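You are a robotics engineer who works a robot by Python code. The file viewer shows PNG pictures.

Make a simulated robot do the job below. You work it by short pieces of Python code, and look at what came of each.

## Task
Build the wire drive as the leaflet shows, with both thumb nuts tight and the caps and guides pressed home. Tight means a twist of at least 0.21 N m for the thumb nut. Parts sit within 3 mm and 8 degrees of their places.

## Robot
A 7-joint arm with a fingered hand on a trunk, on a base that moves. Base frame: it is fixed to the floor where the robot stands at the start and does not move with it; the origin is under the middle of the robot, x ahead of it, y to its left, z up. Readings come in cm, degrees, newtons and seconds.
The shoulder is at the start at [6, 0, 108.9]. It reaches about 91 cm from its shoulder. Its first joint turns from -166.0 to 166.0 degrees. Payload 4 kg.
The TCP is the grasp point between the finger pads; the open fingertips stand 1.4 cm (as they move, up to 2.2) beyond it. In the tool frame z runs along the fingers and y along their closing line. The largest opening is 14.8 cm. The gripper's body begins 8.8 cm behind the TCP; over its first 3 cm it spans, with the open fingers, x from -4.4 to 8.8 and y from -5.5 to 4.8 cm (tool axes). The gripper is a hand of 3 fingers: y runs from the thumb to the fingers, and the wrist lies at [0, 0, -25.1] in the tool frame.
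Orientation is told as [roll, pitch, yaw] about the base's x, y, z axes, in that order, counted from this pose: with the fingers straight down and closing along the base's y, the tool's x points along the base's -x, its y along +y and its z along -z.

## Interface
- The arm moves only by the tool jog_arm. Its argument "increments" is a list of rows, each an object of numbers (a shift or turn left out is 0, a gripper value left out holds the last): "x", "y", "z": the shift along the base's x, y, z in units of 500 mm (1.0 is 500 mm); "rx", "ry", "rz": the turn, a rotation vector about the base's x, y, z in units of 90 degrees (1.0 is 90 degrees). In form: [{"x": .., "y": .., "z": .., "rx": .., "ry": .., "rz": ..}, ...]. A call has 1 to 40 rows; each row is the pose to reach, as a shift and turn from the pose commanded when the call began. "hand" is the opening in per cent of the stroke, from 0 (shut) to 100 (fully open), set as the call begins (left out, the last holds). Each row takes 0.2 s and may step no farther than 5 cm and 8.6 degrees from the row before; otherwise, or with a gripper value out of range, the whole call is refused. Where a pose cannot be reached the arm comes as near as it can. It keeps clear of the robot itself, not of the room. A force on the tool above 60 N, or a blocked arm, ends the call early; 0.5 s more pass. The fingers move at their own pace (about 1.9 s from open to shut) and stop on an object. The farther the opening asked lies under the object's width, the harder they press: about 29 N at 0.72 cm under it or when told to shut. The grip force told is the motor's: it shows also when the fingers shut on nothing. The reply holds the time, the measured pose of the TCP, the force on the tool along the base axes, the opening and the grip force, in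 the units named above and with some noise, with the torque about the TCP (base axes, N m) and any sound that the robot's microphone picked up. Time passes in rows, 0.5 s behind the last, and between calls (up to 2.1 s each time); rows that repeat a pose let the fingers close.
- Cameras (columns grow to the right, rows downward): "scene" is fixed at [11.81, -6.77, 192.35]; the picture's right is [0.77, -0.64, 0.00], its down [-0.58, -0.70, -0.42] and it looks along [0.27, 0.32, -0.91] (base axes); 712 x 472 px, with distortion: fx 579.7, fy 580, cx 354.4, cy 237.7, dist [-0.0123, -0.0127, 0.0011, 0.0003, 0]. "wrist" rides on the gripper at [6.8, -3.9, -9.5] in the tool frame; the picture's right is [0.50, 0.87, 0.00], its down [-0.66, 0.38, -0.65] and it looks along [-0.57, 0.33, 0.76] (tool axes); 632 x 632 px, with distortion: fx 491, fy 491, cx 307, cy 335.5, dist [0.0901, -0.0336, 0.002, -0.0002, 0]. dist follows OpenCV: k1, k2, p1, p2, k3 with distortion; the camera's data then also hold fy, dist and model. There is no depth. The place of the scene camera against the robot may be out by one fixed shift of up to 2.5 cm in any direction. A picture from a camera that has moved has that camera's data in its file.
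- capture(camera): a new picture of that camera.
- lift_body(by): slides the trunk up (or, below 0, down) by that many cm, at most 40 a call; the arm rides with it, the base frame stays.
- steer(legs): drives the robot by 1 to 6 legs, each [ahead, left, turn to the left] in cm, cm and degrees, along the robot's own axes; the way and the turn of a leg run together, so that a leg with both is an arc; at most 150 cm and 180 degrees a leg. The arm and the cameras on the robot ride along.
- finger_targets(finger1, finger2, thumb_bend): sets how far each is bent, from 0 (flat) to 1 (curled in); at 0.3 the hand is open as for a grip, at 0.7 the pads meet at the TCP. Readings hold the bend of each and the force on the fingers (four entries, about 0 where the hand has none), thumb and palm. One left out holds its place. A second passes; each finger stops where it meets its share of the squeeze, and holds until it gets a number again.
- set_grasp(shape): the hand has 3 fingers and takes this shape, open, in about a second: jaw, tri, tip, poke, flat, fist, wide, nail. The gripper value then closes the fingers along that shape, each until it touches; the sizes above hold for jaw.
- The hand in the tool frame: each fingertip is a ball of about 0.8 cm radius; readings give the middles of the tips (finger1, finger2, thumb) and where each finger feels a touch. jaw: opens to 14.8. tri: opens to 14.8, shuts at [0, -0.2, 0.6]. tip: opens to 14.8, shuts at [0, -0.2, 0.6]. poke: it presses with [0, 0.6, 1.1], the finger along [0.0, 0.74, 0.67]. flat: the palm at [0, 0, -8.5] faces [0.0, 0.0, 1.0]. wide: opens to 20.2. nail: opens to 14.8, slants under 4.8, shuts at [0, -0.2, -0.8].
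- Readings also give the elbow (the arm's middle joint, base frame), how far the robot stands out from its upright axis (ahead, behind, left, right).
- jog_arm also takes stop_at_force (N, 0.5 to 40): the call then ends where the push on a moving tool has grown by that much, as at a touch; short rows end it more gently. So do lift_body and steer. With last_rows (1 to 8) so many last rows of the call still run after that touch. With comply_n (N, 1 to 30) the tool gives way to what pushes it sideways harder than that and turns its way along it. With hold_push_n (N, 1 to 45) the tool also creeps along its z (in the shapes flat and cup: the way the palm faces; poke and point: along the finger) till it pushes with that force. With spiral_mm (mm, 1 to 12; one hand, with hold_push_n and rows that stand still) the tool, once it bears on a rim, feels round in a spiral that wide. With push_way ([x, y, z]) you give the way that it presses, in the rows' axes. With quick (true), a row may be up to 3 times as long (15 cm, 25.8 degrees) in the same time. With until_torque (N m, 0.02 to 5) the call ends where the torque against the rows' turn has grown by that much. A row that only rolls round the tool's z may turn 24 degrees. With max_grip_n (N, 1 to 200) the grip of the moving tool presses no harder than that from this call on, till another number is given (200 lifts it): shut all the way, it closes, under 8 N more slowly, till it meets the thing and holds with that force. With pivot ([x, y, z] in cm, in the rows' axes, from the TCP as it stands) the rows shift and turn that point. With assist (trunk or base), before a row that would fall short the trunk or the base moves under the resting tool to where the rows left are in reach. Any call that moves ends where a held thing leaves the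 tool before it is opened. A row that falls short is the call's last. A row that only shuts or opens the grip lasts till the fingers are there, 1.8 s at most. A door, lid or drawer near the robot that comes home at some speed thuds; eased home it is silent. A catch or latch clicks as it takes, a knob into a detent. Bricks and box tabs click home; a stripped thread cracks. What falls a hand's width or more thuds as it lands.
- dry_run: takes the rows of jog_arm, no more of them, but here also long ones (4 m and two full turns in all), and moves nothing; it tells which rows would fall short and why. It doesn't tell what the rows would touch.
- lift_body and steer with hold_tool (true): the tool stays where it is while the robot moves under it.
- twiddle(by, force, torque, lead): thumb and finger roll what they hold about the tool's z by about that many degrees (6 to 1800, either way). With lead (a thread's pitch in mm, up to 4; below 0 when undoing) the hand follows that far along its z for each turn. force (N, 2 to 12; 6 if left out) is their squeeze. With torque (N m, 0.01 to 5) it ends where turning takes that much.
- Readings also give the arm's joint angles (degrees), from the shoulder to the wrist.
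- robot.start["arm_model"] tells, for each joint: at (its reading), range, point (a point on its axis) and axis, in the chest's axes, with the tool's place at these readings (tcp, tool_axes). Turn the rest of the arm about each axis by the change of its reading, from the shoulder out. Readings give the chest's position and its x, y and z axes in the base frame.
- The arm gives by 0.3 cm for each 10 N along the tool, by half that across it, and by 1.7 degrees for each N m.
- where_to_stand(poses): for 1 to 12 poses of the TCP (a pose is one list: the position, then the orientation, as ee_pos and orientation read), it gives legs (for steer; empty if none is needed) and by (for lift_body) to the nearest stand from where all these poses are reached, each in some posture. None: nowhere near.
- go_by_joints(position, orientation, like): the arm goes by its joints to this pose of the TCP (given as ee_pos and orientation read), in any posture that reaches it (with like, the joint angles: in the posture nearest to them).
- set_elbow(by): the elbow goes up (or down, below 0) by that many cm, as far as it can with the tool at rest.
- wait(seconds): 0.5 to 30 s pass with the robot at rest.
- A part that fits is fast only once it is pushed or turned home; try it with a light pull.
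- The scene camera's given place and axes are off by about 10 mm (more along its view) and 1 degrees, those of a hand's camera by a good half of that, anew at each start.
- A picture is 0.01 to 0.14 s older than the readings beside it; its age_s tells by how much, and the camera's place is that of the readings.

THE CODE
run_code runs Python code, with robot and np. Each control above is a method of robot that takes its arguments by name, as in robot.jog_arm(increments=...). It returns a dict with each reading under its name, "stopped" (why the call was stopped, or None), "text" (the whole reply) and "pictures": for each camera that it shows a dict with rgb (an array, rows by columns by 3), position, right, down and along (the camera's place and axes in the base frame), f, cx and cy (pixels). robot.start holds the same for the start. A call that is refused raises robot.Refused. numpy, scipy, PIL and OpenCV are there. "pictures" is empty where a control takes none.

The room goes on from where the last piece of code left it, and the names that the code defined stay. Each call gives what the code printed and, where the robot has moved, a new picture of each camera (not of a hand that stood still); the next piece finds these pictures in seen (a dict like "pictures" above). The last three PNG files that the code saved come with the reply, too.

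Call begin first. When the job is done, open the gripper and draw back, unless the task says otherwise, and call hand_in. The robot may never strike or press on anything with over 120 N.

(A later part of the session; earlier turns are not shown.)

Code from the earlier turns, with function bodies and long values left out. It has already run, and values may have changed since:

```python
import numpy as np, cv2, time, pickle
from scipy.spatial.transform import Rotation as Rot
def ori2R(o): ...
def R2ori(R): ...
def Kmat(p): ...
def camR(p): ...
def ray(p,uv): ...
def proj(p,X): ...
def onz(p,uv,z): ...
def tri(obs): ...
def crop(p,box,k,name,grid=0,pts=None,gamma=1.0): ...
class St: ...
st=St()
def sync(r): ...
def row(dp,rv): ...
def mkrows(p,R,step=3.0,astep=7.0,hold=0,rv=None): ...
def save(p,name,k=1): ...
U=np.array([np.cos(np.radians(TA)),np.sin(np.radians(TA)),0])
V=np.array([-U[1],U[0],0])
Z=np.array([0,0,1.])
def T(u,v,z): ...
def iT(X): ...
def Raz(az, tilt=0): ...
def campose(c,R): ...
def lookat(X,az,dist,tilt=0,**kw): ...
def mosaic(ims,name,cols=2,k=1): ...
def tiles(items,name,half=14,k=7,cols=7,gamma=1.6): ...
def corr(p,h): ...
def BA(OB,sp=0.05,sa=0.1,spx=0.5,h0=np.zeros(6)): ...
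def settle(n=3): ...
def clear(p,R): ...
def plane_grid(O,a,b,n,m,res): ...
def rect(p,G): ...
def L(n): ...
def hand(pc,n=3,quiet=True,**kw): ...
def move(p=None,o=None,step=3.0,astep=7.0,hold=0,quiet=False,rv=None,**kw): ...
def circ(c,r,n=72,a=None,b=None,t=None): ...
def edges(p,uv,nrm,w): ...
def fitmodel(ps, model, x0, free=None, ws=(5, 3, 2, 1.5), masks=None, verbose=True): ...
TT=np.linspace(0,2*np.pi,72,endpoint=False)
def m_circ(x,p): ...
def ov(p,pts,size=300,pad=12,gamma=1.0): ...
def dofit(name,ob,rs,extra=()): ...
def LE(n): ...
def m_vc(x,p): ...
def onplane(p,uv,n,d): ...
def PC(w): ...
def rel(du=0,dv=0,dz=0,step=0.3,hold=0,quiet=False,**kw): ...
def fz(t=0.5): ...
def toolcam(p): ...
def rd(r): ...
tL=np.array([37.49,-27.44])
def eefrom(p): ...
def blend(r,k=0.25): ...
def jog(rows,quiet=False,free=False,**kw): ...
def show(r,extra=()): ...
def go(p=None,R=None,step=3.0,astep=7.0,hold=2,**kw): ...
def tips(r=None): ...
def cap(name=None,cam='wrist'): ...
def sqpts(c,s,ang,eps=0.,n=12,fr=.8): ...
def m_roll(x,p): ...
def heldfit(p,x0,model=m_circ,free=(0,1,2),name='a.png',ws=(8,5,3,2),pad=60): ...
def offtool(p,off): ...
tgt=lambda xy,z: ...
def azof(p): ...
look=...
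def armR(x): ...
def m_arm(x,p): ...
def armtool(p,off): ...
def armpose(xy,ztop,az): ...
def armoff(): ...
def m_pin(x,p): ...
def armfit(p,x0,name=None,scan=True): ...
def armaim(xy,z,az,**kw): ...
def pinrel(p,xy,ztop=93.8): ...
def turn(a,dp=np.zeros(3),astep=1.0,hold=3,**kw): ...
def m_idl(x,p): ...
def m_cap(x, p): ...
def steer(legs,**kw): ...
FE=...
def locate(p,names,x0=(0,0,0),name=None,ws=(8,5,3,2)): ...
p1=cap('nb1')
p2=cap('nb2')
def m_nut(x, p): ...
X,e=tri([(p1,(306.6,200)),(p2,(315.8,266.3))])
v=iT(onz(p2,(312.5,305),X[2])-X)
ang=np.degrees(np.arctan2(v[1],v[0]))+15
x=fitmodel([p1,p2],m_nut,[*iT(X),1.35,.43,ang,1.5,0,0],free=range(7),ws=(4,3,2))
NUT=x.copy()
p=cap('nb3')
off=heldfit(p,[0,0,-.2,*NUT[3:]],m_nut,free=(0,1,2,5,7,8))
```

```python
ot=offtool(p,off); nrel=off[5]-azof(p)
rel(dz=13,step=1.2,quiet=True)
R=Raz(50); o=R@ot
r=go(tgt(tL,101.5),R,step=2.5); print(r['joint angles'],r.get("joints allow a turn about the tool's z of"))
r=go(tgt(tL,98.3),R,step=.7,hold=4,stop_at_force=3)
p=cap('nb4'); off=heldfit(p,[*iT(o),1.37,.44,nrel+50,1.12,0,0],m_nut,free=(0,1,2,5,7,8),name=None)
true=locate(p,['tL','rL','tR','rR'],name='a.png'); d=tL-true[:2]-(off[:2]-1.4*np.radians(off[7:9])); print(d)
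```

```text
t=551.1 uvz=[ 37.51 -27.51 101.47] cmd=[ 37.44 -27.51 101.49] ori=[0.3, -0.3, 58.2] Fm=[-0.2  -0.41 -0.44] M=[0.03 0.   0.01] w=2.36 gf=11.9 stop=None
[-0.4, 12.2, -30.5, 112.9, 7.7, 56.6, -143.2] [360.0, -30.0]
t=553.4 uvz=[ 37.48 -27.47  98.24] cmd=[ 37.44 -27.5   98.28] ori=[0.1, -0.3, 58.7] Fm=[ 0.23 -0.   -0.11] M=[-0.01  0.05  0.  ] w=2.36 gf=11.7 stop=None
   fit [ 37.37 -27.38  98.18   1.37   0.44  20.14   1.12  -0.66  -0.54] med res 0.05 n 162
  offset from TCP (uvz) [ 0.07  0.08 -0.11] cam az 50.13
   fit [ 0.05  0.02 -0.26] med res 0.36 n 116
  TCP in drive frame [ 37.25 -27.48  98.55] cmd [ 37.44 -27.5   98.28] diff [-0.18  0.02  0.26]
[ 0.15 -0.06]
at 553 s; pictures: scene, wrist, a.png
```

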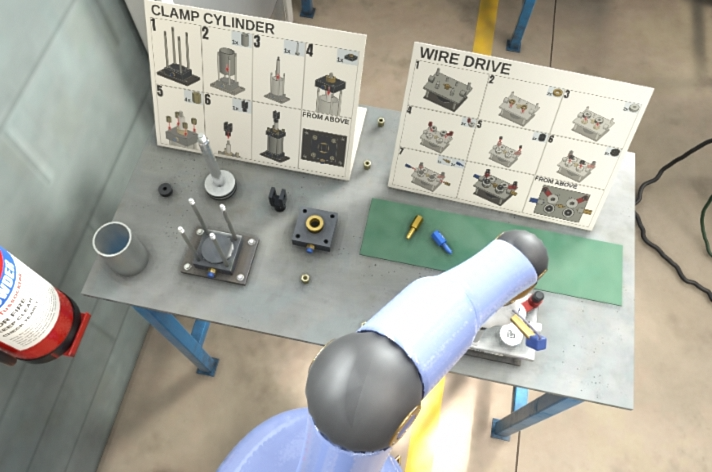

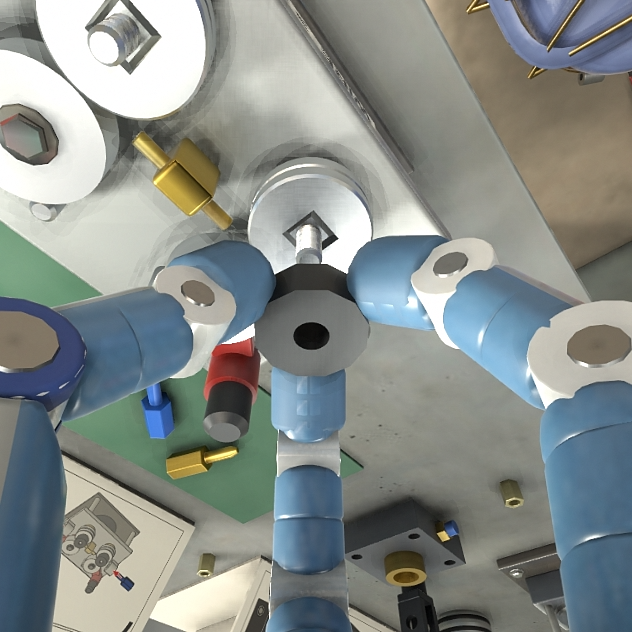

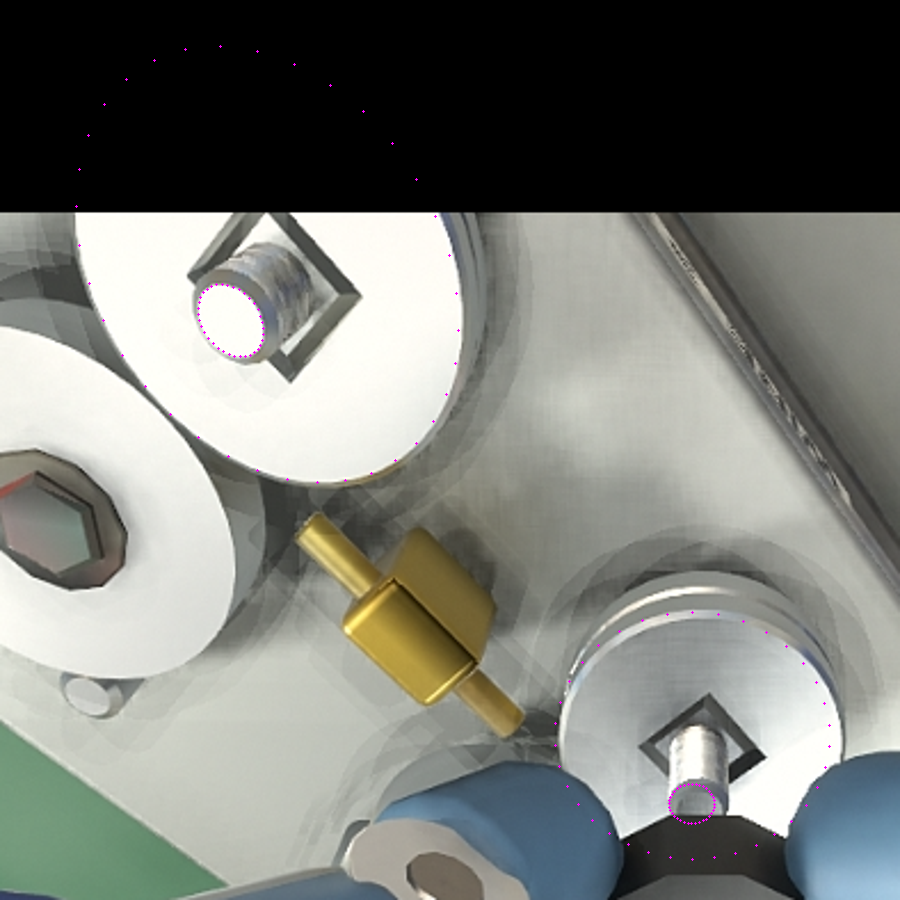

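```python
def locate(p,names,x0=(0,0,0,0),name=None,ws=(8,5,3,2),free=(0,1,2,3),pad=20):
    e0=iT(p['ee'])
    def m(x,p_):
        Rz=Rot.from_rotvec([0,0,x[3]],degrees=True).as_matrix()
        f=lambda e: np.vstack([circ(T(*(Rz@(np.array(FE[n][:3])-e0)+e0+x[:3])),FE[n][3],t=TT[::2]+e) for n in names]); return f(0),f(.01)
    x=fitmodel([p],m,x0,ws=ws,free=free)
    if name: ov(p,m(x,p)[0],900,pad).save(name)
    true=e0-x[:3]; print('  TCP in drive frame',true,'cmd',iT(p['cmd'][0]),'diff',true-iT(p['cmd'][0])); return true
true=locate(p,['tL','rL','tR','rR','sR'],(0,.05,0,0),name='a.png'); d=tL-true[:2]-(off[:2]-1.4*np.radians(off[7:9])); print(d)
for n in ['tL','rL','tR','rR','sR']:
    x=fitmodel([p],m_circ,FE[n],free=[0,1],verbose=False); print(n,x[:2]-np.array(FE[n][:2]))
```

```text
fit [-0.04  0.03 -0.06  0.04] med res 0.33 n 144
  TCP in drive frame [ 37.34 -27.49  98.35] cmd [ 37.44 -27.5   98.28] diff [-0.1   0.    0.07]
[ 0.06 -0.04]
tL [-0.15 -0.14]
rL [-0.12 -0.03]
tR [-0.05  0.04]
rR [-0.07  0.02]
sR [-0.07  0.04]
at 553 s; pictures: a.png
```

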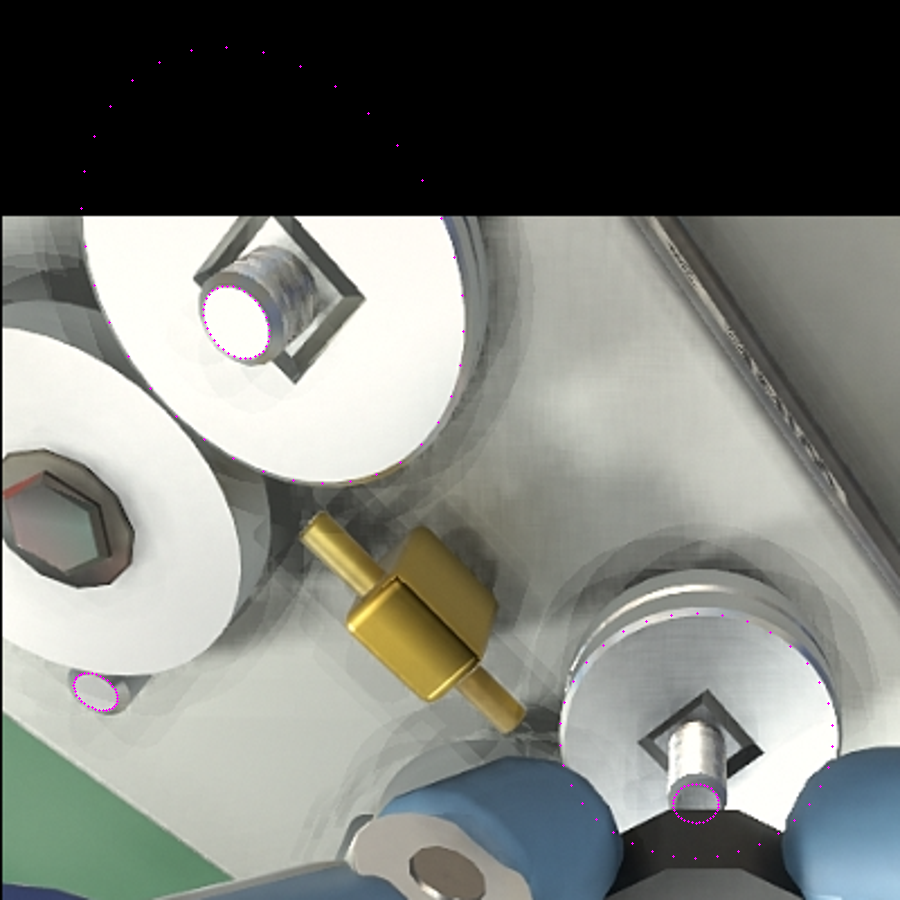

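```python
rel(.05,-.04,-1.5,step=.3,hold=2,stop_at_force=3)
r=rel(dz=-2.0,step=.06,stop_at_force=3); tips(); print(fz())
p=cap('nb5'); off=heldfit(p,off,m_nut,free=(0,1,2,5,7,8)); true=locate(p,['rL','tR','rR'])
```

```text
t=555.1 uvz=[ 37.46 -27.53  96.83] cmd=[ 37.49 -27.54  96.78] ori=[0.1, -0.3, 58.7] Fm=[ 0.25  0.27 -0.13] M=[-0.    0.01  0.02] w=2.36 gf=12.0 stop=None
t=560.7 uvz=[ 37.59 -27.48  95.4 ] cmd=[ 37.49 -27.54  95.4 ] ori=[0.0, -0.5, 58.7] F=[3.43 1.1  0.2 ] M=[-0.01 -0.03  0.01] w=2.36 gf=12.1 stop=stopped in row 25: the force on the tool changed by as much as was asked
   tips [[1.63, 0.9, 0.58], [-1.67, 0.94, 0.58], [0.02, -1.72, 0.45]] ff [9.8, 11.2, 0.0, 0.0, 10.7, 0.0] touch [[1.27, 0.72, 0.44], [-1.19, 0.69, 0.56], [-0.01, -1.28, 0.42]]
[3.02 1.6  0.06]
   fit [ 37.61 -27.41  95.26   1.37   0.44  19.34   1.12  -0.05  -0.13] med res 0.05 n 160
  offset from TCP (uvz) [ 0.12  0.12 -0.1 ] cam az 50.1
   fit [-0.03 -0.08 -0.11  1.  ] med res 0.18 n 65
  TCP in drive frame [ 37.51 -27.45  95.47] cmd [ 37.49 -27.54  95.4 ] diff [0.03 0.09 0.07]
at 561 s; pictures: scene, wrist, a.png
```

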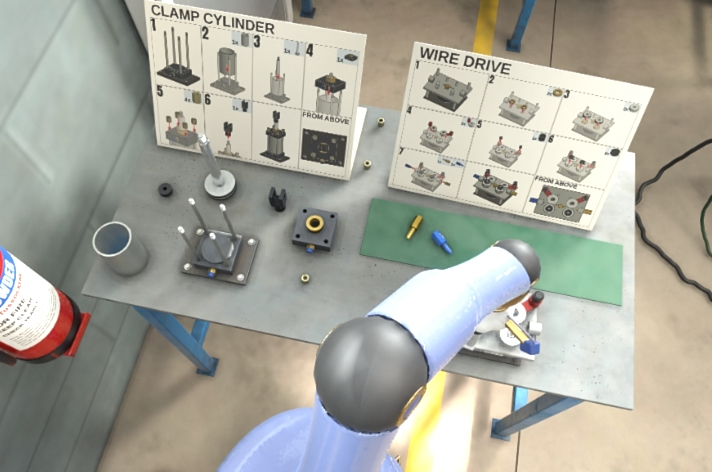

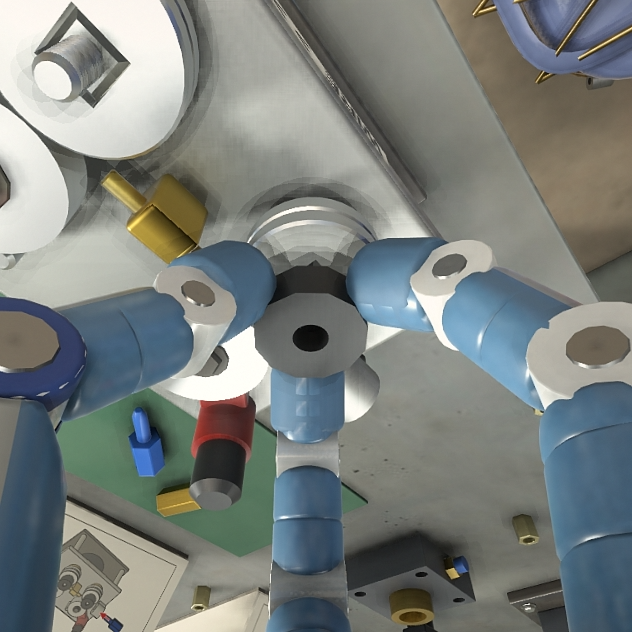

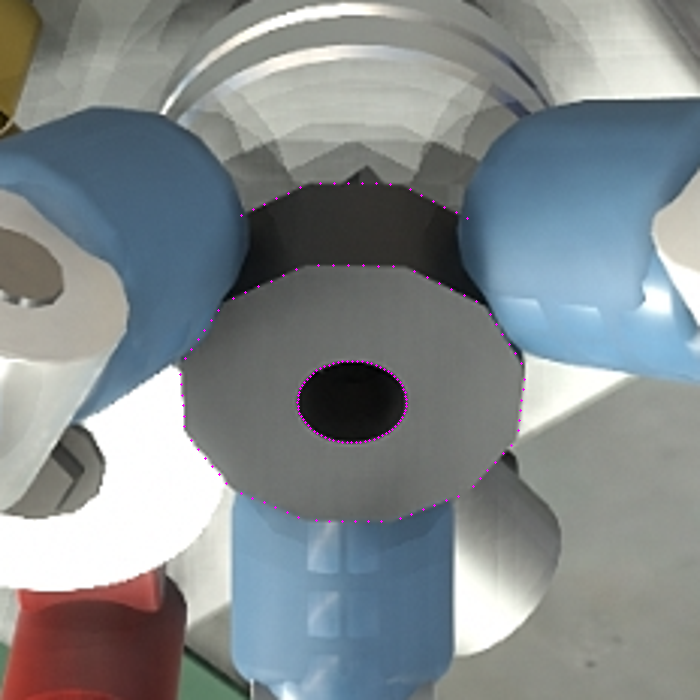

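```python
r=rel(.06,.03,hold=4); 
r=rel(dz=-.1,step=.03,hold=3); tips()
r=rel(dz=-.05,step=.03,hold=3); print(r['text'])
```

```text
t=562.3 uvz=[ 37.61 -27.47  95.43] cmd=[ 37.55 -27.51  95.4 ] ori=[0.0, -0.3, 58.7] Fm=[ 0.91  0.51 -1.69] M=[ 0.02 -0.01  0.03] w=2.36 gf=12.1 stop=None
t=563.8 uvz=[ 37.61 -27.47  95.4 ] cmd=[ 37.55 -27.51  95.3 ] ori=[0.0, -0.3, 58.7] Fm=[ 0.09  0.1  -0.32] M=[-0.01  0.02 -0.02] w=2.36 gf=12.3 stop=None
   tips [[1.63, 0.9, 0.58], [-1.67, 0.94, 0.58], [0.02, -1.72, 0.45]] ff [11.0, 10.0, 0.0, 0.0, 10.7, 0.0] touch [[1.19, 0.78, 0.54], [-1.2, 0.71, 0.51], [-0.01, -1.28, 0.51]]
t=564.9 uvz=[ 37.61 -27.48  95.37] cmd=[ 37.55 -27.51  95.25] ori=[0.0, -0.3, 58.7] Fm=[-0.18  0.09  2.45] M=[ 0.   -0.01  0.01] w=2.36 gf=12.0 stop=None
time: 564.9
ee_pos: [46.54, 1.99, 95.37]
orientation: [0.0, -0.3, 58.7]
ft_force: [-0.8, -0.3, 3.1]
mean force: [-0.2, -0.04, 2.45]
wrist_torque: [0.01, -0.01, 0.01]
grip_width: 2.36
grip_force: 12.0
shape: tip
bend: [0.64, 0.64, 0.64]
finger forces: [11.4, 10.1, 0.0, 0.0, 10.9, 0.1]
fingertips: [[1.63, 0.9, 0.58], [-1.66, 0.9, 0.49], [0.02, -1.72, 0.45]]
touch: [[1.16, 0.69, 0.53], [-1.23, 0.69, 0.56], [-0.05, -1.31, 0.44]]
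joint angles: [2.4, 18.4, -27.9, 117.5, 12.1, 46.5, -147.4]
elbow: [20.39, 0.39, 140.17]
joints allow a turn about the tool's z of: [360.0, -30.0]
trunk travel left (down, up): [-52.6, 6.4]
robot x, y, heading: [4.0, -10.16, 38.5]
stands out: [46.5, 32.3, 34.0, 27.2]
chest position: [3.61, -10.04, 109.09]
chest axes: [[0.7801, 0.6256, 0.0001], [-0.6256, 0.7801, -0.0001], [-0.0001, 0.0, 1.0]]
at 565 s; pictures: scene, wrist
```

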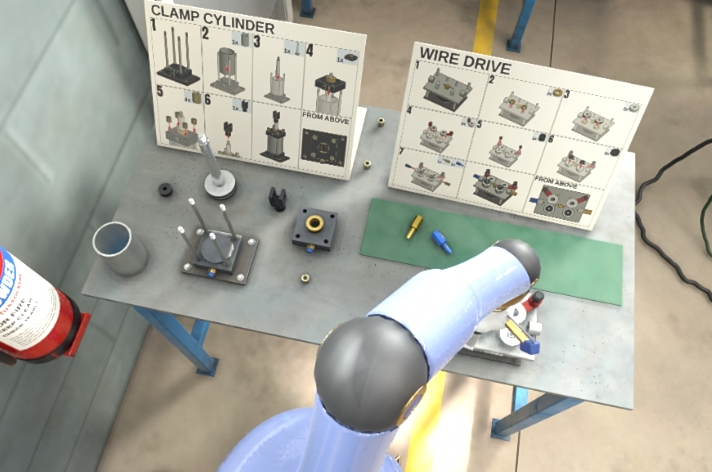

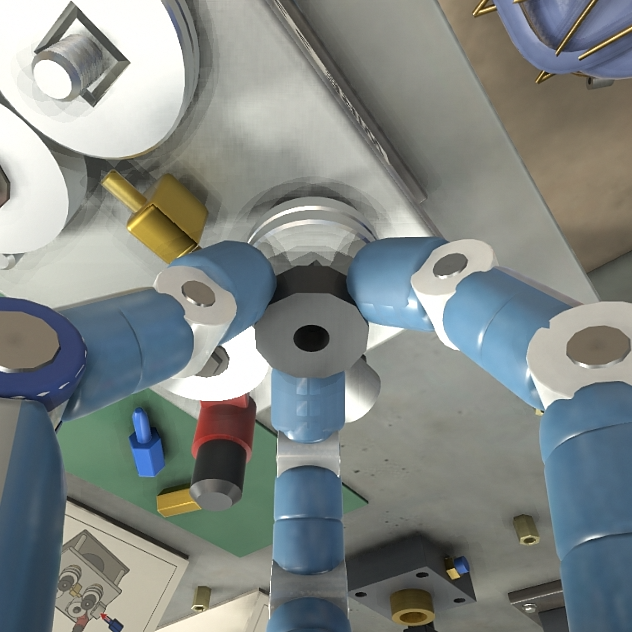

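```python
def screw(a,c,pitch=.125,astep=6.,hold=3,extra=np.zeros(3),quiet=False,**kw):
    # turn clockwise by a degrees about the vertical through c (base frame)
    n=max(1,int(np.ceil(abs(a)/astep))); rows=[]; rr=st.p-c; rr[2]=0; p0=st.p.copy(); Rs=st.R.copy()
    for i in range(1,n+1):
        t=-a*i/n; Rz=Rot.from_rotvec([0,0,t],degrees=True).as_matrix()
        rows.append(row(Rz@rr-rr+Z*pitch*t/360+extra*i/n,[0,0,t]))
    r=jog(rows+[rows[-1]]*hold,quiet=2,**kw)
    if r['stopped']:
        t=Rot.from_matrix(ori2R(r['orientation'])@Rs.T).as_rotvec(degrees=True)[2]; Rz=Rot.from_rotvec([0,0,t],degrees=True).as_matrix()
        st.p=p0+Rz@rr-rr+Z*pitch*t/360; st.R=Rz@Rs
    if not quiet or r['stopped']: show(r,['joint angles'] if False else ())
    return r
axis=st.p+T(.09,.1,0)
for i in range(5):
    r=screw(60,axis,until_torque=.15)
    f=iT(r.get('mean force',r['ft_force']))
    if r['stopped'] or np.linalg.norm(f)>7: break
print(r['joint angles']); tips()
```

```text
t=567.6 uvz=[ 37.54 -27.46  95.35] cmd=[ 37.5  -27.38  95.23] ori=[-0.3, -0.1, -1.5] Fm=[ 1.   -1.03  2.93] M=[-0.02 -0.01  0.  ] w=2.34 gf=12.0 stop=None
t=570.3 uvz=[ 37.44 -27.36  95.27] cmd=[ 37.59 -27.28  95.21] ori=[-0.1, 0.0, -61.4] Fm=[-2.05 -3.77  1.61] M=[ 0.04 -0.    0.04] w=2.32 gf=11.7 stop=None
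t=573.4 uvz=[ 37.61 -27.35  95.27] cmd=[ 37.73 -27.31  95.19] ori=[-0.1, 0.0, -121.5] Fm=[-3.45 -1.1   2.52] M=[-0.01 -0.02  0.01] w=2.39 gf=12.3 stop=None
t=576.5 uvz=[ 37.65 -27.4   95.38] cmd=[ 37.77 -27.44  95.17] ori=[-0.1, -0.4, 178.5] Fm=[-3.12  1.81  0.46] M=[-0.    0.01  0.03] w=2.43 gf=12.3 stop=None
t=579.6 uvz=[ 37.64 -27.44  95.36] cmd=[ 37.68 -27.54  95.15] ori=[-0.1, -0.4, 118.8] Fm=[-0.92  1.06  0.4 ] M=[ 0.02 -0.01  0.  ] w=2.44 gf=11.8 stop=None
[-34.2, 55.8, -87.6, 117.2, 59.8, 73.5, 112.1]
   tips [[1.75, 1.02, 0.53], [-1.69, 1.05, 0.49], [0.02, -1.72, 0.45]] ff [9.5, 11.5, 0.0, 0.0, 10.0, 0.1] touch [[1.2, 0.77, 0.51], [-1.24, 0.71, 0.51], [0.0, -1.29, 0.49]]
at 580 s; pictures: scene, wrist
```

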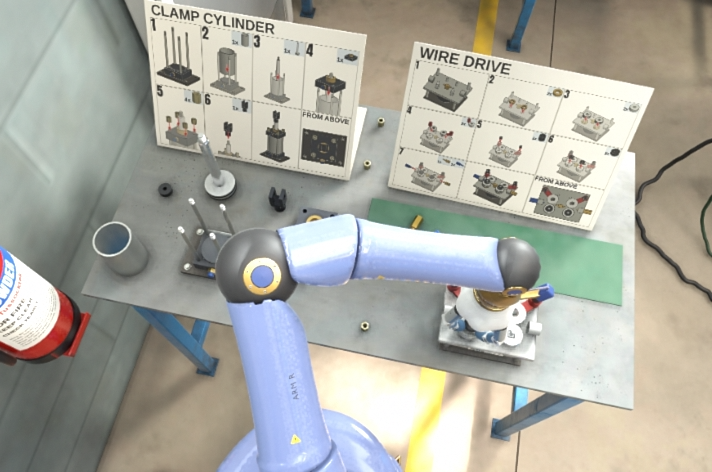

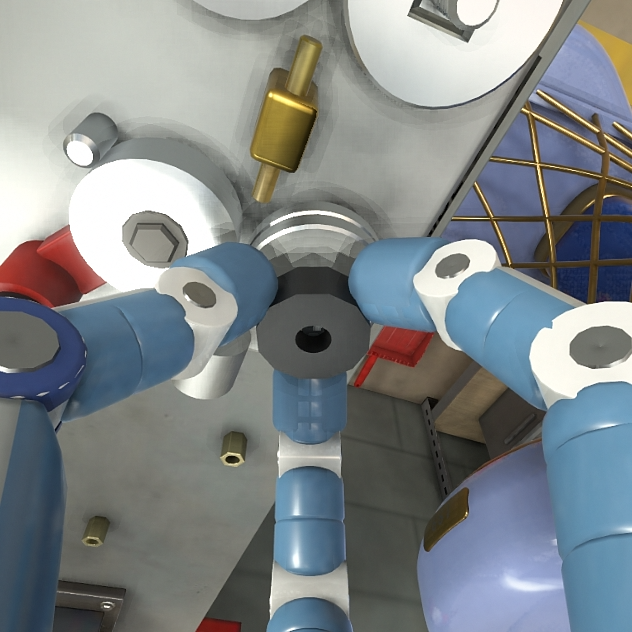

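```python
print(iT(st.r['elbow']))
hand(PC(3.4),n=3)
axis=T(37.59,-27.42,0)
move(T(37.59,-27.42,95.6),hold=0,quiet=True)
r=screw(-300,axis,pitch=0,astep=12,hold=3); print(r['joint angles'],iT(r['elbow']))
def nutmeas(p,xy,ztop,ang,names,name='a.png'):
    e=iT(p['ee']); best=None
    for da in (-10,0,10):
        x=fitmodel([p],m_nut,[*xy,ztop,1.37,.44,ang+da,1.12,0,0],free=(0,1,2,5),ws=(8,5,3,2),verbose=False)
        A,B=m_nut(x,p); uv=proj(p,A); t=proj(p,B)-uv; t/=np.linalg.norm(t,axis=1)[:,None]; n=np.stack([t[:,1],-t[:,0]],-1)
        ed,ok=edges(p,uv,n,2); sc=np.sum(ok&(np.linalg.norm(ed-uv,axis=1)<.5))
        if best is None or sc>best[0]: best=(sc,x)
    x=best[1]; true=locate(p,names,free=(0,1,2))
    if name: ov(p,m_nut(x,p)[0],700,60,gamma=.7).save(name)
    print('  nut top in drive frame',x[:3]-e+true,'rel TCP',x[:3]-e,'flat angle',round(x[5],1),'score',best[0]); return x[:3]-e,x[5],true
p=cap('nb6'); nutmeas(p,tL,95.15,20,['rL','tR','rR'])
```

```text
[ 27.8    2.44 127.78]
t=587.3 uvz=[ 37.48 -27.54  95.6 ] cmd=[ 37.59 -27.42  95.6 ] ori=[-0.2, 0.2, 58.5] Fm=[ 0.05 -0.07  0.39] M=[0.02 0.05 0.02] w=3.31 gf=0.1 stop=None
[1.7, 18.3, -28.2, 117.1, 11.3, 47.2, -146.4] [ 16.13 -12.43 139.88]
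   fit [ 0.11  0.06 -0.09  0.  ] med res 0.24 n 73
  TCP in drive frame [ 37.43 -27.42  95.68] cmd [ 37.59 -27.42  95.6 ] diff [-0.16  0.    0.08]
  nut top in drive frame [ 37.52 -27.34  95.25] rel TCP [ 0.09  0.08 -0.43] flat angle 21.3 score 151
at 587 s; pictures: scene, wrist, a.png
```

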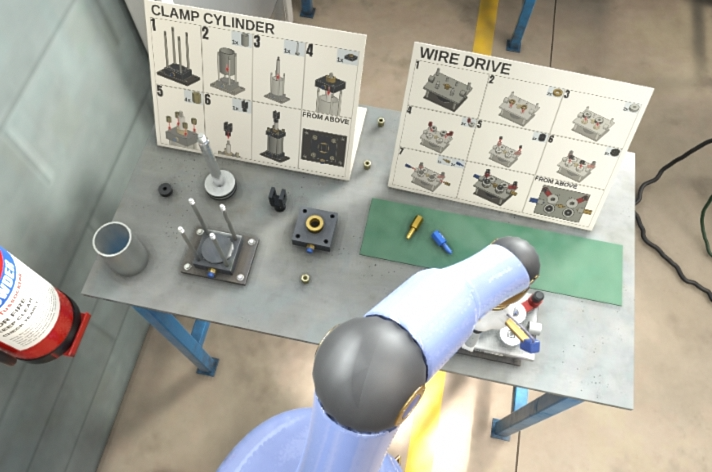

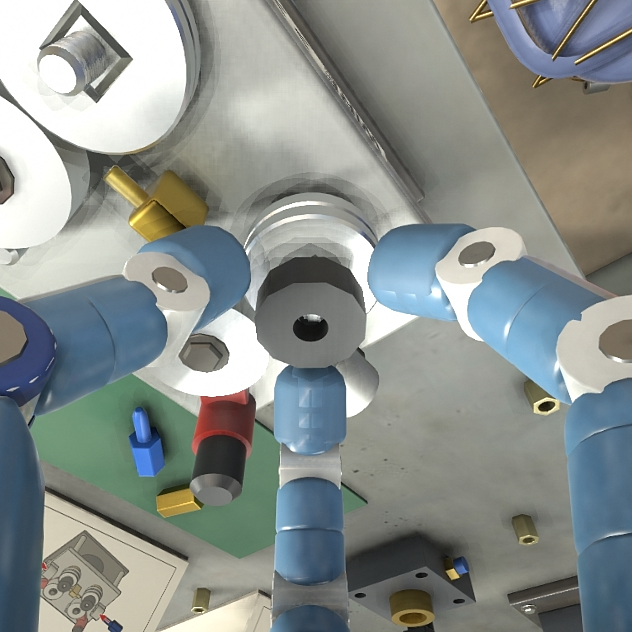

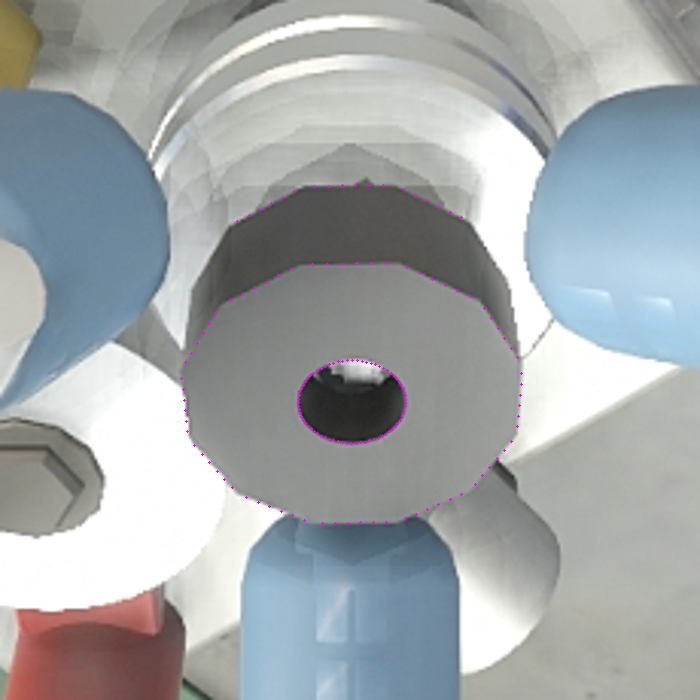

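```python
def stroke(axis,zg,a=240,grip=15,tq=.15,astep=6):
    move(np.array([axis[0],axis[1],zg]),hold=0,quiet=True)
    r=hand(0,n=6,max_grip_n=grip); f0=iT(r['mean force'])
    r=screw(a,axis,astep=astep,hold=0,until_torque=tq,quiet=True) if a/astep>=40 else screw(a,axis,astep=astep,hold=2,until_torque=tq,quiet=True)
    print('  F at grip',f0,'end F',iT(r.get('mean force',r['ft_force'])),'M',iT(r['wrist_torque']),'z',r['ee_pos'][2],'az',round(azof(dict(ori=r['orientation'])),1),'stop',r['stopped'] and r['stopped'][:80],r.get('heard'))
    return r
def rewind(axis,a):
    hand(PC(3.4),n=3); move(np.array([axis[0],axis[1],st.p[2]+.15]),hold=0,quiet=True)
    return screw(-a,axis,pitch=0,astep=14,hold=3,quiet=True)
axis=T(37.60,-27.40,0); zg=95.32; ang=21.3
screw(-1,axis,pitch=0,quiet=True)
for i in range(3):
    r=stroke(axis,zg,240,astep=7)
    if r['stopped']: break
    rewind(axis,240); p=cap('nb7'); rl,ang,true=nutmeas(p,tL,zg-.25,ang,['rL','tR','rR']); zg=iT(st.p)[2]+rl[2]+.15; print('next grip z',zg)
```

```text
F at grip [ 0.25 -0.9   0.17] end F [-0.45  0.14  0.07] M [ 0.01 -0.01  0.03] z 95.18 az 171.3 stop None None
   fit [-0.01 -0.01  0.07  0.  ] med res 1.27 n 54
  TCP in drive frame [ 37.68 -27.41  95.32] cmd [ 37.6  -27.4   95.39] diff [ 0.08 -0.01 -0.07]
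  nut top in drive frame [ 37.78 -27.38  95.  ] rel TCP [ 0.1   0.03 -0.31] flat angle 22.6 score 153
next grip z 95.22407764846756
  F at grip [-0.11  0.    0.19] end F [-1.08 -0.54 -0.11] M [-0.04  0.02  0.02] z 95.25 az 171.3 stop None None
   fit [ 0.11  0.04 -0.08  0.  ] med res 0.21 n 73
  TCP in drive frame [ 37.46 -27.42  95.44] cmd [ 37.6  -27.4   95.29] diff [-0.14 -0.02  0.15]
  nut top in drive frame [ 37.51 -27.33  95.11] rel TCP [ 0.05  0.09 -0.33] flat angle 23.1 score 153
next grip z 95.10839735775453
  F at grip [-0.43  0.37  0.01] end F [-0.54 -0.4   0.27] M [-0.    0.01  0.04] z 95.08 az 170.9 stop None None
   fit [ 0.06  0.01 -0.12  0.  ] med res 0.28 n 76
  TCP in drive frame [ 37.43 -27.45  95.37] cmd [ 37.6  -27.4   95.18] diff [-0.17 -0.05  0.19]
  nut top in drive frame [ 37.52 -27.34  94.99] rel TCP [ 0.09  0.11 -0.37] flat angle 24.0 score 150
next grip z 94.95051431551059
at 638 s; pictures: scene, wrist, a.png
```

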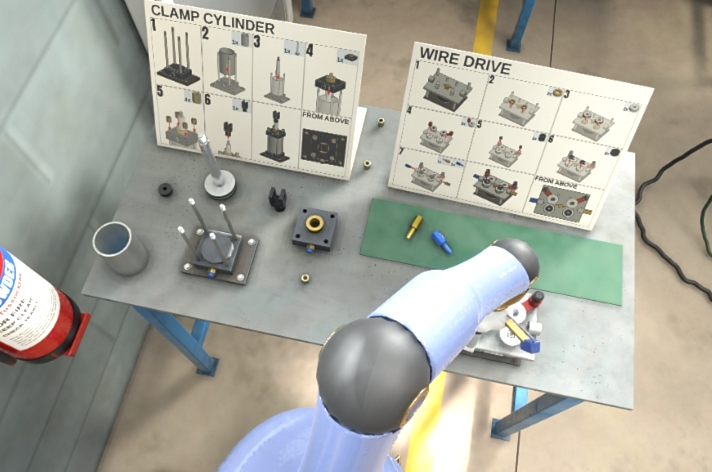

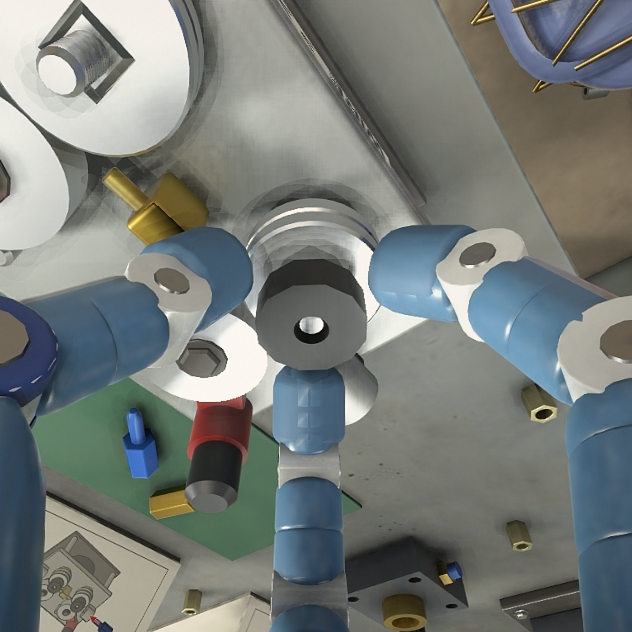

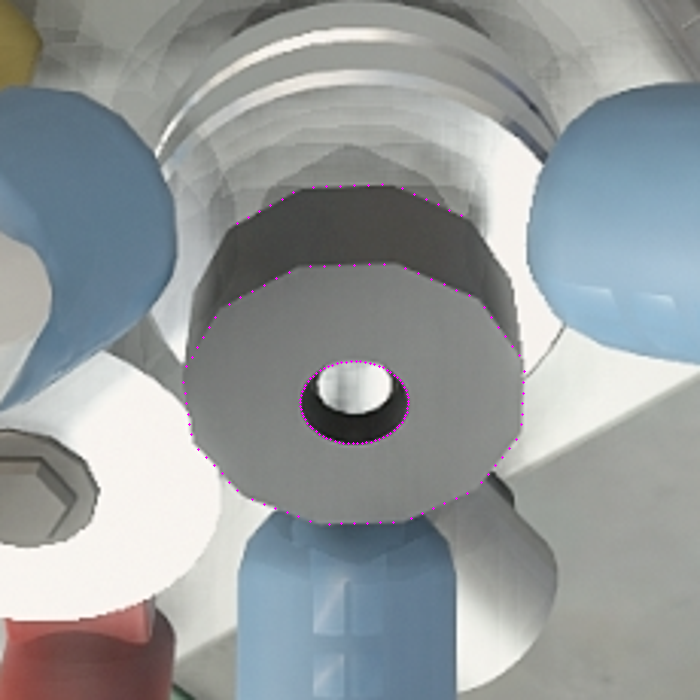

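```python
screw(-3,axis,pitch=0,quiet=True)
for i in range(4):
    r=stroke(axis,max(zg,94.82),240,astep=6.5,grip=22)
    if r['stopped']: break
    rewind(axis,240); p=cap('nb7'); rl,ang,true=nutmeas(p,tL,zg-.25,ang,['rL','tR','rR']); zg=iT(st.p)[2]+rl[2]+.15; print('next grip z',zg)
tips()
for i in range(3): r=robot.wait(seconds=.5); st.r=r; print(r['wrist_torque'],iT(r['mean force']))
```

```text
F at grip [-0.01 -1.03 -0.08] end F [-0.77 -0.26  0.12] M [ 0.01 -0.01  0.03] z 94.78 az 174.2 stop None None
   fit [-0.08 -0.05 -0.02  0.  ] med res 0.3 n 75
  TCP in drive frame [ 37.5  -27.41  95.1 ] cmd [ 37.6  -27.4   95.02] diff [-0.1  -0.01  0.08]
  nut top in drive frame [ 37.53 -27.34  94.9 ] rel TCP [ 0.02  0.07 -0.21] flat angle 24.9 score 138
next grip z 94.96061537943976
t=668.0 uvz=[ 37.51 -27.43  94.95] cmd=[ 37.6  -27.4   95.01] ori=[0.2, -0.1, -168.5] F=[ 0.51  0.48 -0.5 ] M=[-0.03 -0.    0.13] w=2.32 gf=22.1 stop=stopped in row 37: the torque grew by the amount asked
  F at grip [-0.38  0.07  0.17] end F [ 0.51  0.48 -0.5 ] M [-0.03 -0.    0.13] z 94.95 az -177.1 stop stopped in row 37: the torque grew by the amount asked; the commanded pose is no None
   tips [[1.71, 0.87, 0.56], [-1.52, 0.89, 0.57], [-0.02, -1.77, 0.49]] ff [21.1, 21.1, 0.0, 0.0, 20.6, 0.0] touch [[1.23, 0.76, 0.7], [-1.03, 0.8, 0.57], [0.05, -1.38, 0.48]]
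[-0.01, -0.02, 0.14] [-0.06  0.61  0.01]
[-0.04, -0.05, 0.15] [-0.05  0.58 -0.16]
[-0.07, -0.02, 0.16] [ 0.55 -0.29 -0.33]
at 669 s; pictures: scene, wrist, a.png
```

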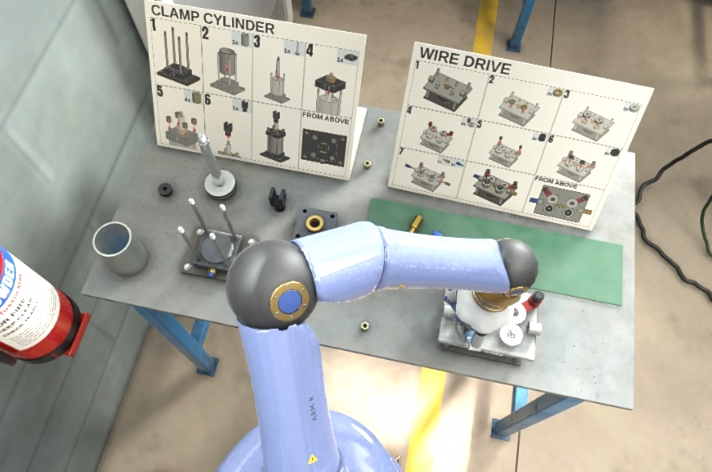

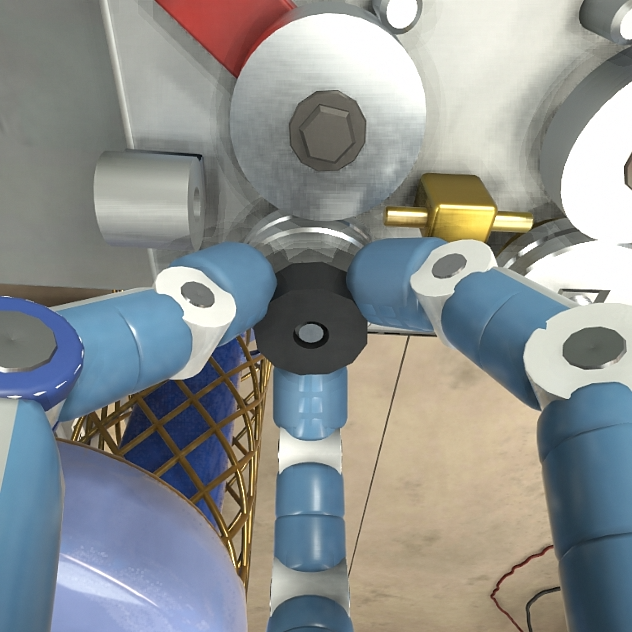

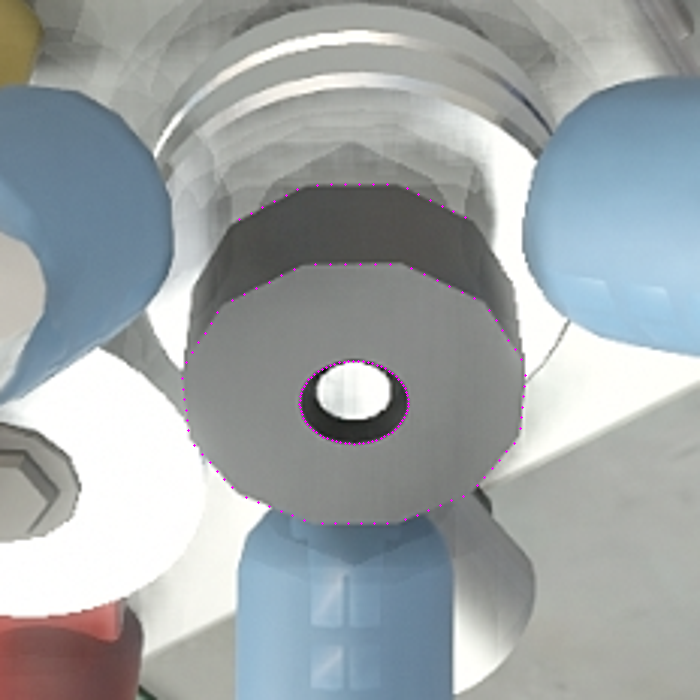

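```python
st.p[2]-=.125
def mz(n=6):
    v=[]
    for i in range(n):
        r=robot.wait(seconds=.5); st.r=r; v.append(r['wrist_torque'][2])
        if r.get('heard'): print('HEARD',r['heard'])
    return np.mean(v)
def nutang(ang,xy,z):
    p=cap('tmp'); x=fitmodel([p],m_nut,[*xy,z,1.37,.44,ang,1.12,0,0],free=(0,1,2,5),ws=(6,4,3,2),verbose=False); return x[5]
ang=nutang(azof(dict(ori=st.r['orientation'])),tL,94.85); print('nut angle',ang)
for i in range(14):
    r=screw(3,axis,astep=1.5,hold=2,quiet=True,max_grip_n=29); m=mz(4); ang=nutang(ang-2,tL,94.85)
    print(i,'az',round(azof(dict(ori=r['orientation'])),1),'nut',round(ang,1),'Mz',round(m,3),'F',iT(st.r['mean force']),'gf',st.r['grip_force'],r.get('heard'))
    if m>=.29: break
tips()
```

```text
nut angle -172.71844565461365
0 az -179.6 nut -175.2 Mz 0.195 F [0.48 0.5  0.47] gf 29.3 None
1 az 177.5 nut -177.9 Mz 0.205 F [-0.08  0.56  0.17] gf 29.7 None
2 az 174.5 nut -181.1 Mz 0.215 F [-1.11  2.89  0.2 ] gf 29.1 None
3 az 171.5 nut -184.6 Mz 0.227 F [-0.58  0.52  0.22] gf 29.1 None
4 az 168.4 nut -187.5 Mz 0.242 F [-0.07 -0.04  0.04] gf 29.0 None
5 az 165.6 nut -188.9 Mz 0.228 F [2.42 0.55 0.18] gf 28.7 None
6 az 162.6 nut -192.2 Mz 0.265 F [-1.04 -0.65 -0.08] gf 29.0 None
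7 az 159.3 nut -195.5 Mz 0.27 F [-0.35  0.14  0.01] gf 28.7 None
8 az 156.2 nut -198.2 Mz 0.278 F [-0.55 -0.37 -0.27] gf 28.6 None
9 az 153.3 nut -201.0 Mz 0.302 F [-1.01 -0.24  0.07] gf 28.9 None
   tips [[1.61, 0.9, 0.52], [-1.57, 0.91, 0.48], [0.01, -1.79, 0.49]] ff [27.6, 28.5, 0.0, 0.1, 26.4, 0.1] touch [[1.19, 0.85, 0.48], [-1.23, 0.58, 0.55], [-0.01, -1.47, 0.55]]
at 699 s; pictures: scene, wrist
```

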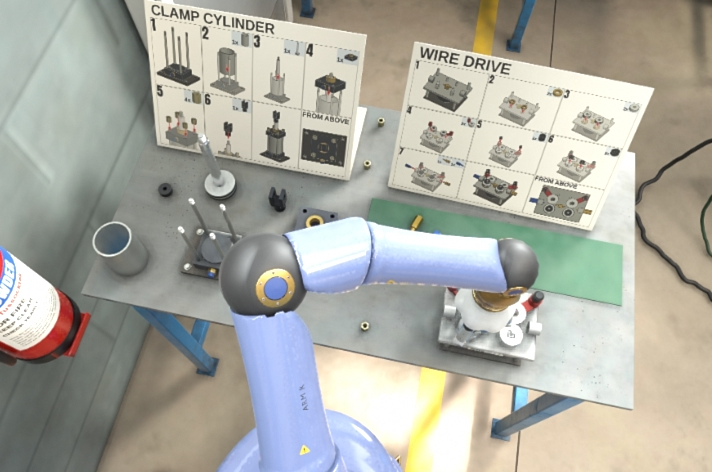

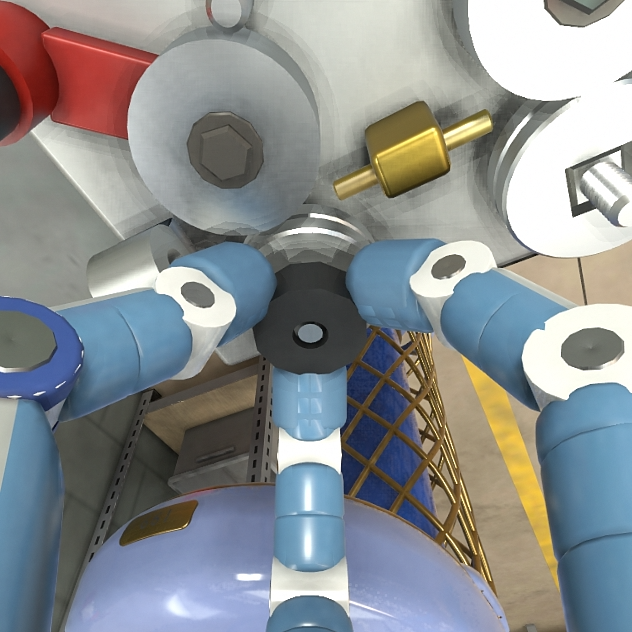

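```python
hand(PC(3.4),n=3); print('torque zero',mz(4))
rel(dz=9,step=.8,quiet=True)
screw(-200,st.p,pitch=0,astep=14,quiet=True)
hand(100)
p=look(T(12,-8,40),-180,72,-20,'selfview') if False else None
q=L('top2')
for uv in [(190,35),(485,30),(240,70),(432,70),(340,88)]:
    for z in (3,10): print(uv,z,iT(onz(q,uv,z))[:2]-np.array([-5.8,-25.8]))
q=L('look1')
print(st.r['joint angles'],st.r['stands out'])
go(T(25,-20,118),Raz(0),quiet=True)
go(T(25,-12,118),Raz(0,-30),quiet=True,hold=3)
save(cap('selfview'),'a.png',1.5)
```

```text
torque zero 0.0
(190, 35) 3 [ 12.16 -28.88]
(190, 35) 10 [ 14.   -27.41]
(485, 30) 3 [11.22 28.74]
(485, 30) 10 [13.12 26.6 ]
(240, 70) 3 [ 18.01 -19.34]
(240, 70) 10 [ 19.48 -18.47]
(432, 70) 3 [17.94 19.13]
(432, 70) 10 [19.41 17.59]
(340, 88) 3 [21.05  0.83]
(340, 88) 10 [22.33  0.44]
[-15.8, 12.8, -47.9, 110.6, 10.9, 60.9, -89.4] [49.9, 32.3, 34.0, 27.2]
at 715 s; pictures: scene, wrist, a.png
```

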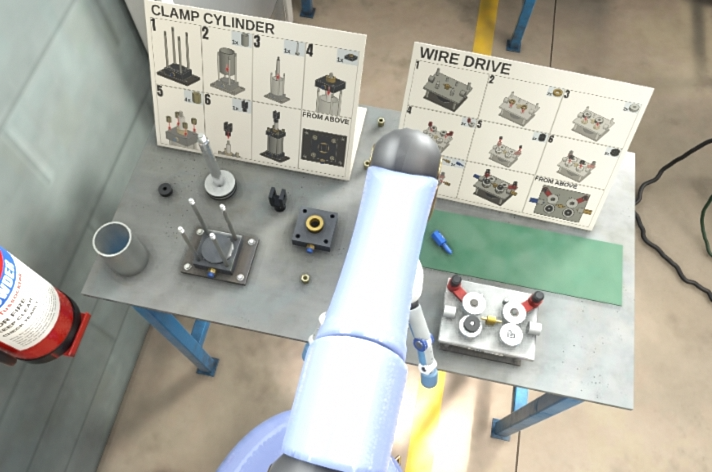

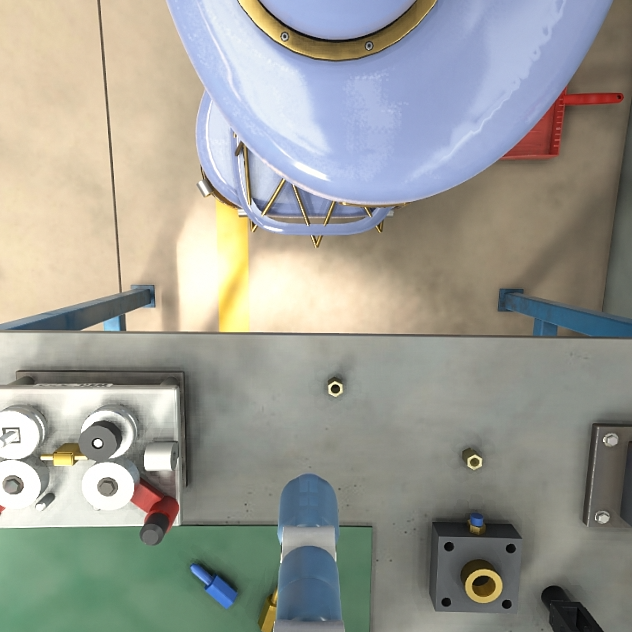

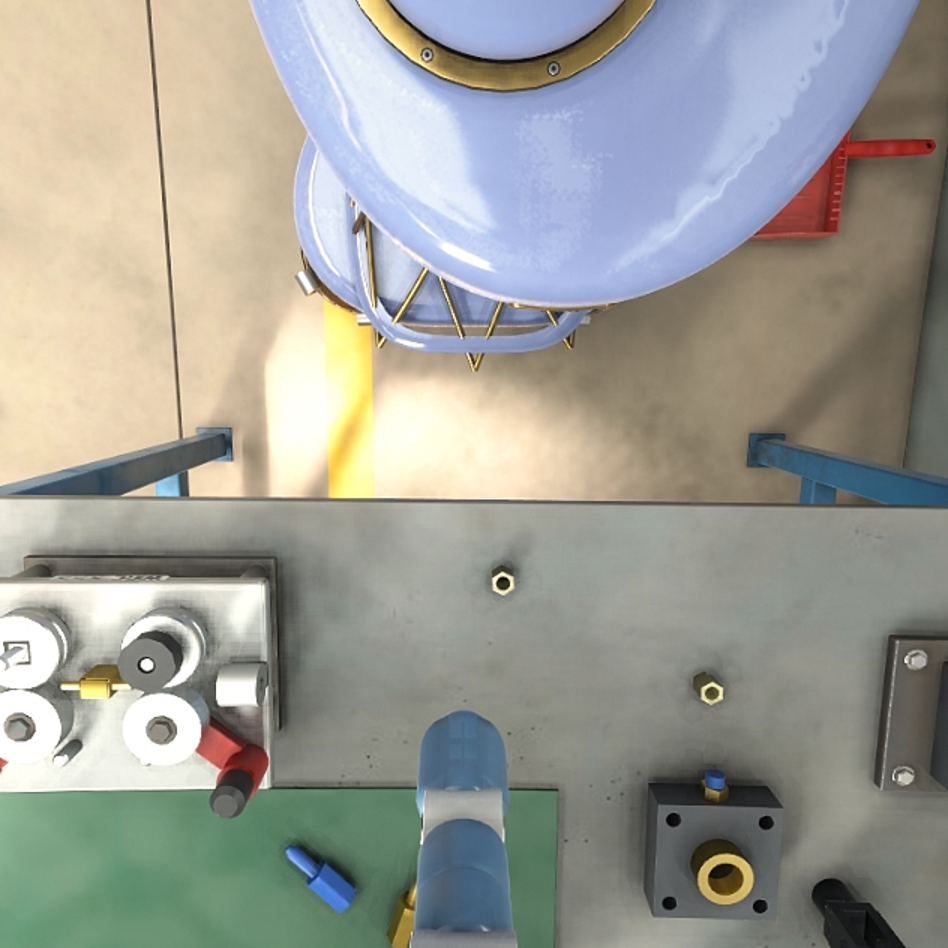

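```python
go(T(32,-8,116),Raz(10),quiet=True)
steer([[7,3.8,0]])
def dry(p,R):
    d=robot.dry_run(increments=[row(p-st.p,Rot.from_matrix(R@st.R.T).as_rotvec(degrees=True))]); print(iT(p),d['text'].split('\n')[0][:250])
dry(T(55.76,35.5,86.5),Raz(0)); dry(T(55.76,35.5,108),Raz(0)); dry(T(42,28,110),Raz(20))
```

```text
t=718.5 uvz=[ 39.02  -4.11 116.11] cmd=[ 39.02  -4.11 116.11] ori=[0.4, 0.2, 18.7] F=[0.53 0.34 0.7 ] M=[ 0.02 -0.    0.01] w=14.78 gf=0.1 stop=None
base uv [ 4.2  -6.47] heading 0.0
[55.76 35.5  86.5 ] every row is in reach
[ 55.76  35.5  108.  ] every row is in reach
[ 42.  28. 110.] every row is in reach
at 719 s; pictures: scene, wrist
```

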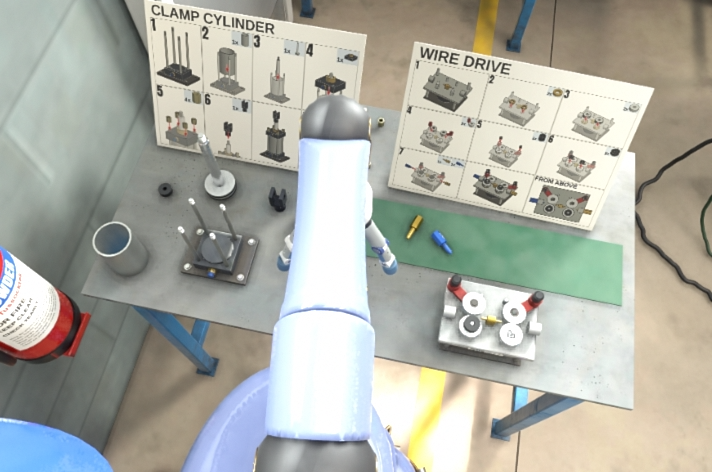

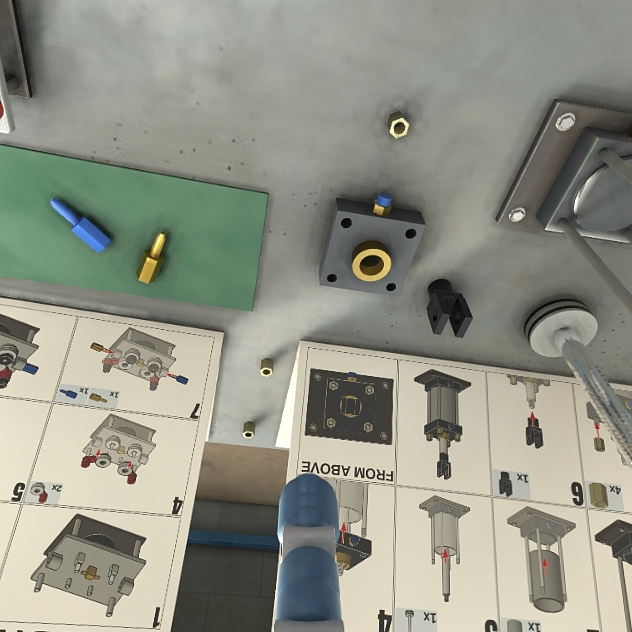

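```python
go(T(38,14,116),Raz(35),quiet=True,hold=4); p1=cap('na1')
go(T(44,33,115),Raz(0),quiet=True,hold=4,step=2); p2=cap('na2'); print(iT(st.r['elbow']))
mosaic([crop(p1,(0,0,632,632),1.3,None,grid=40),crop(p2,(0,0,632,632),1.3,None,grid=40)],'a.png')
```

```text
[ 21.82   9.58 136.42]
at 724 s; pictures: scene, wrist, a.png
```

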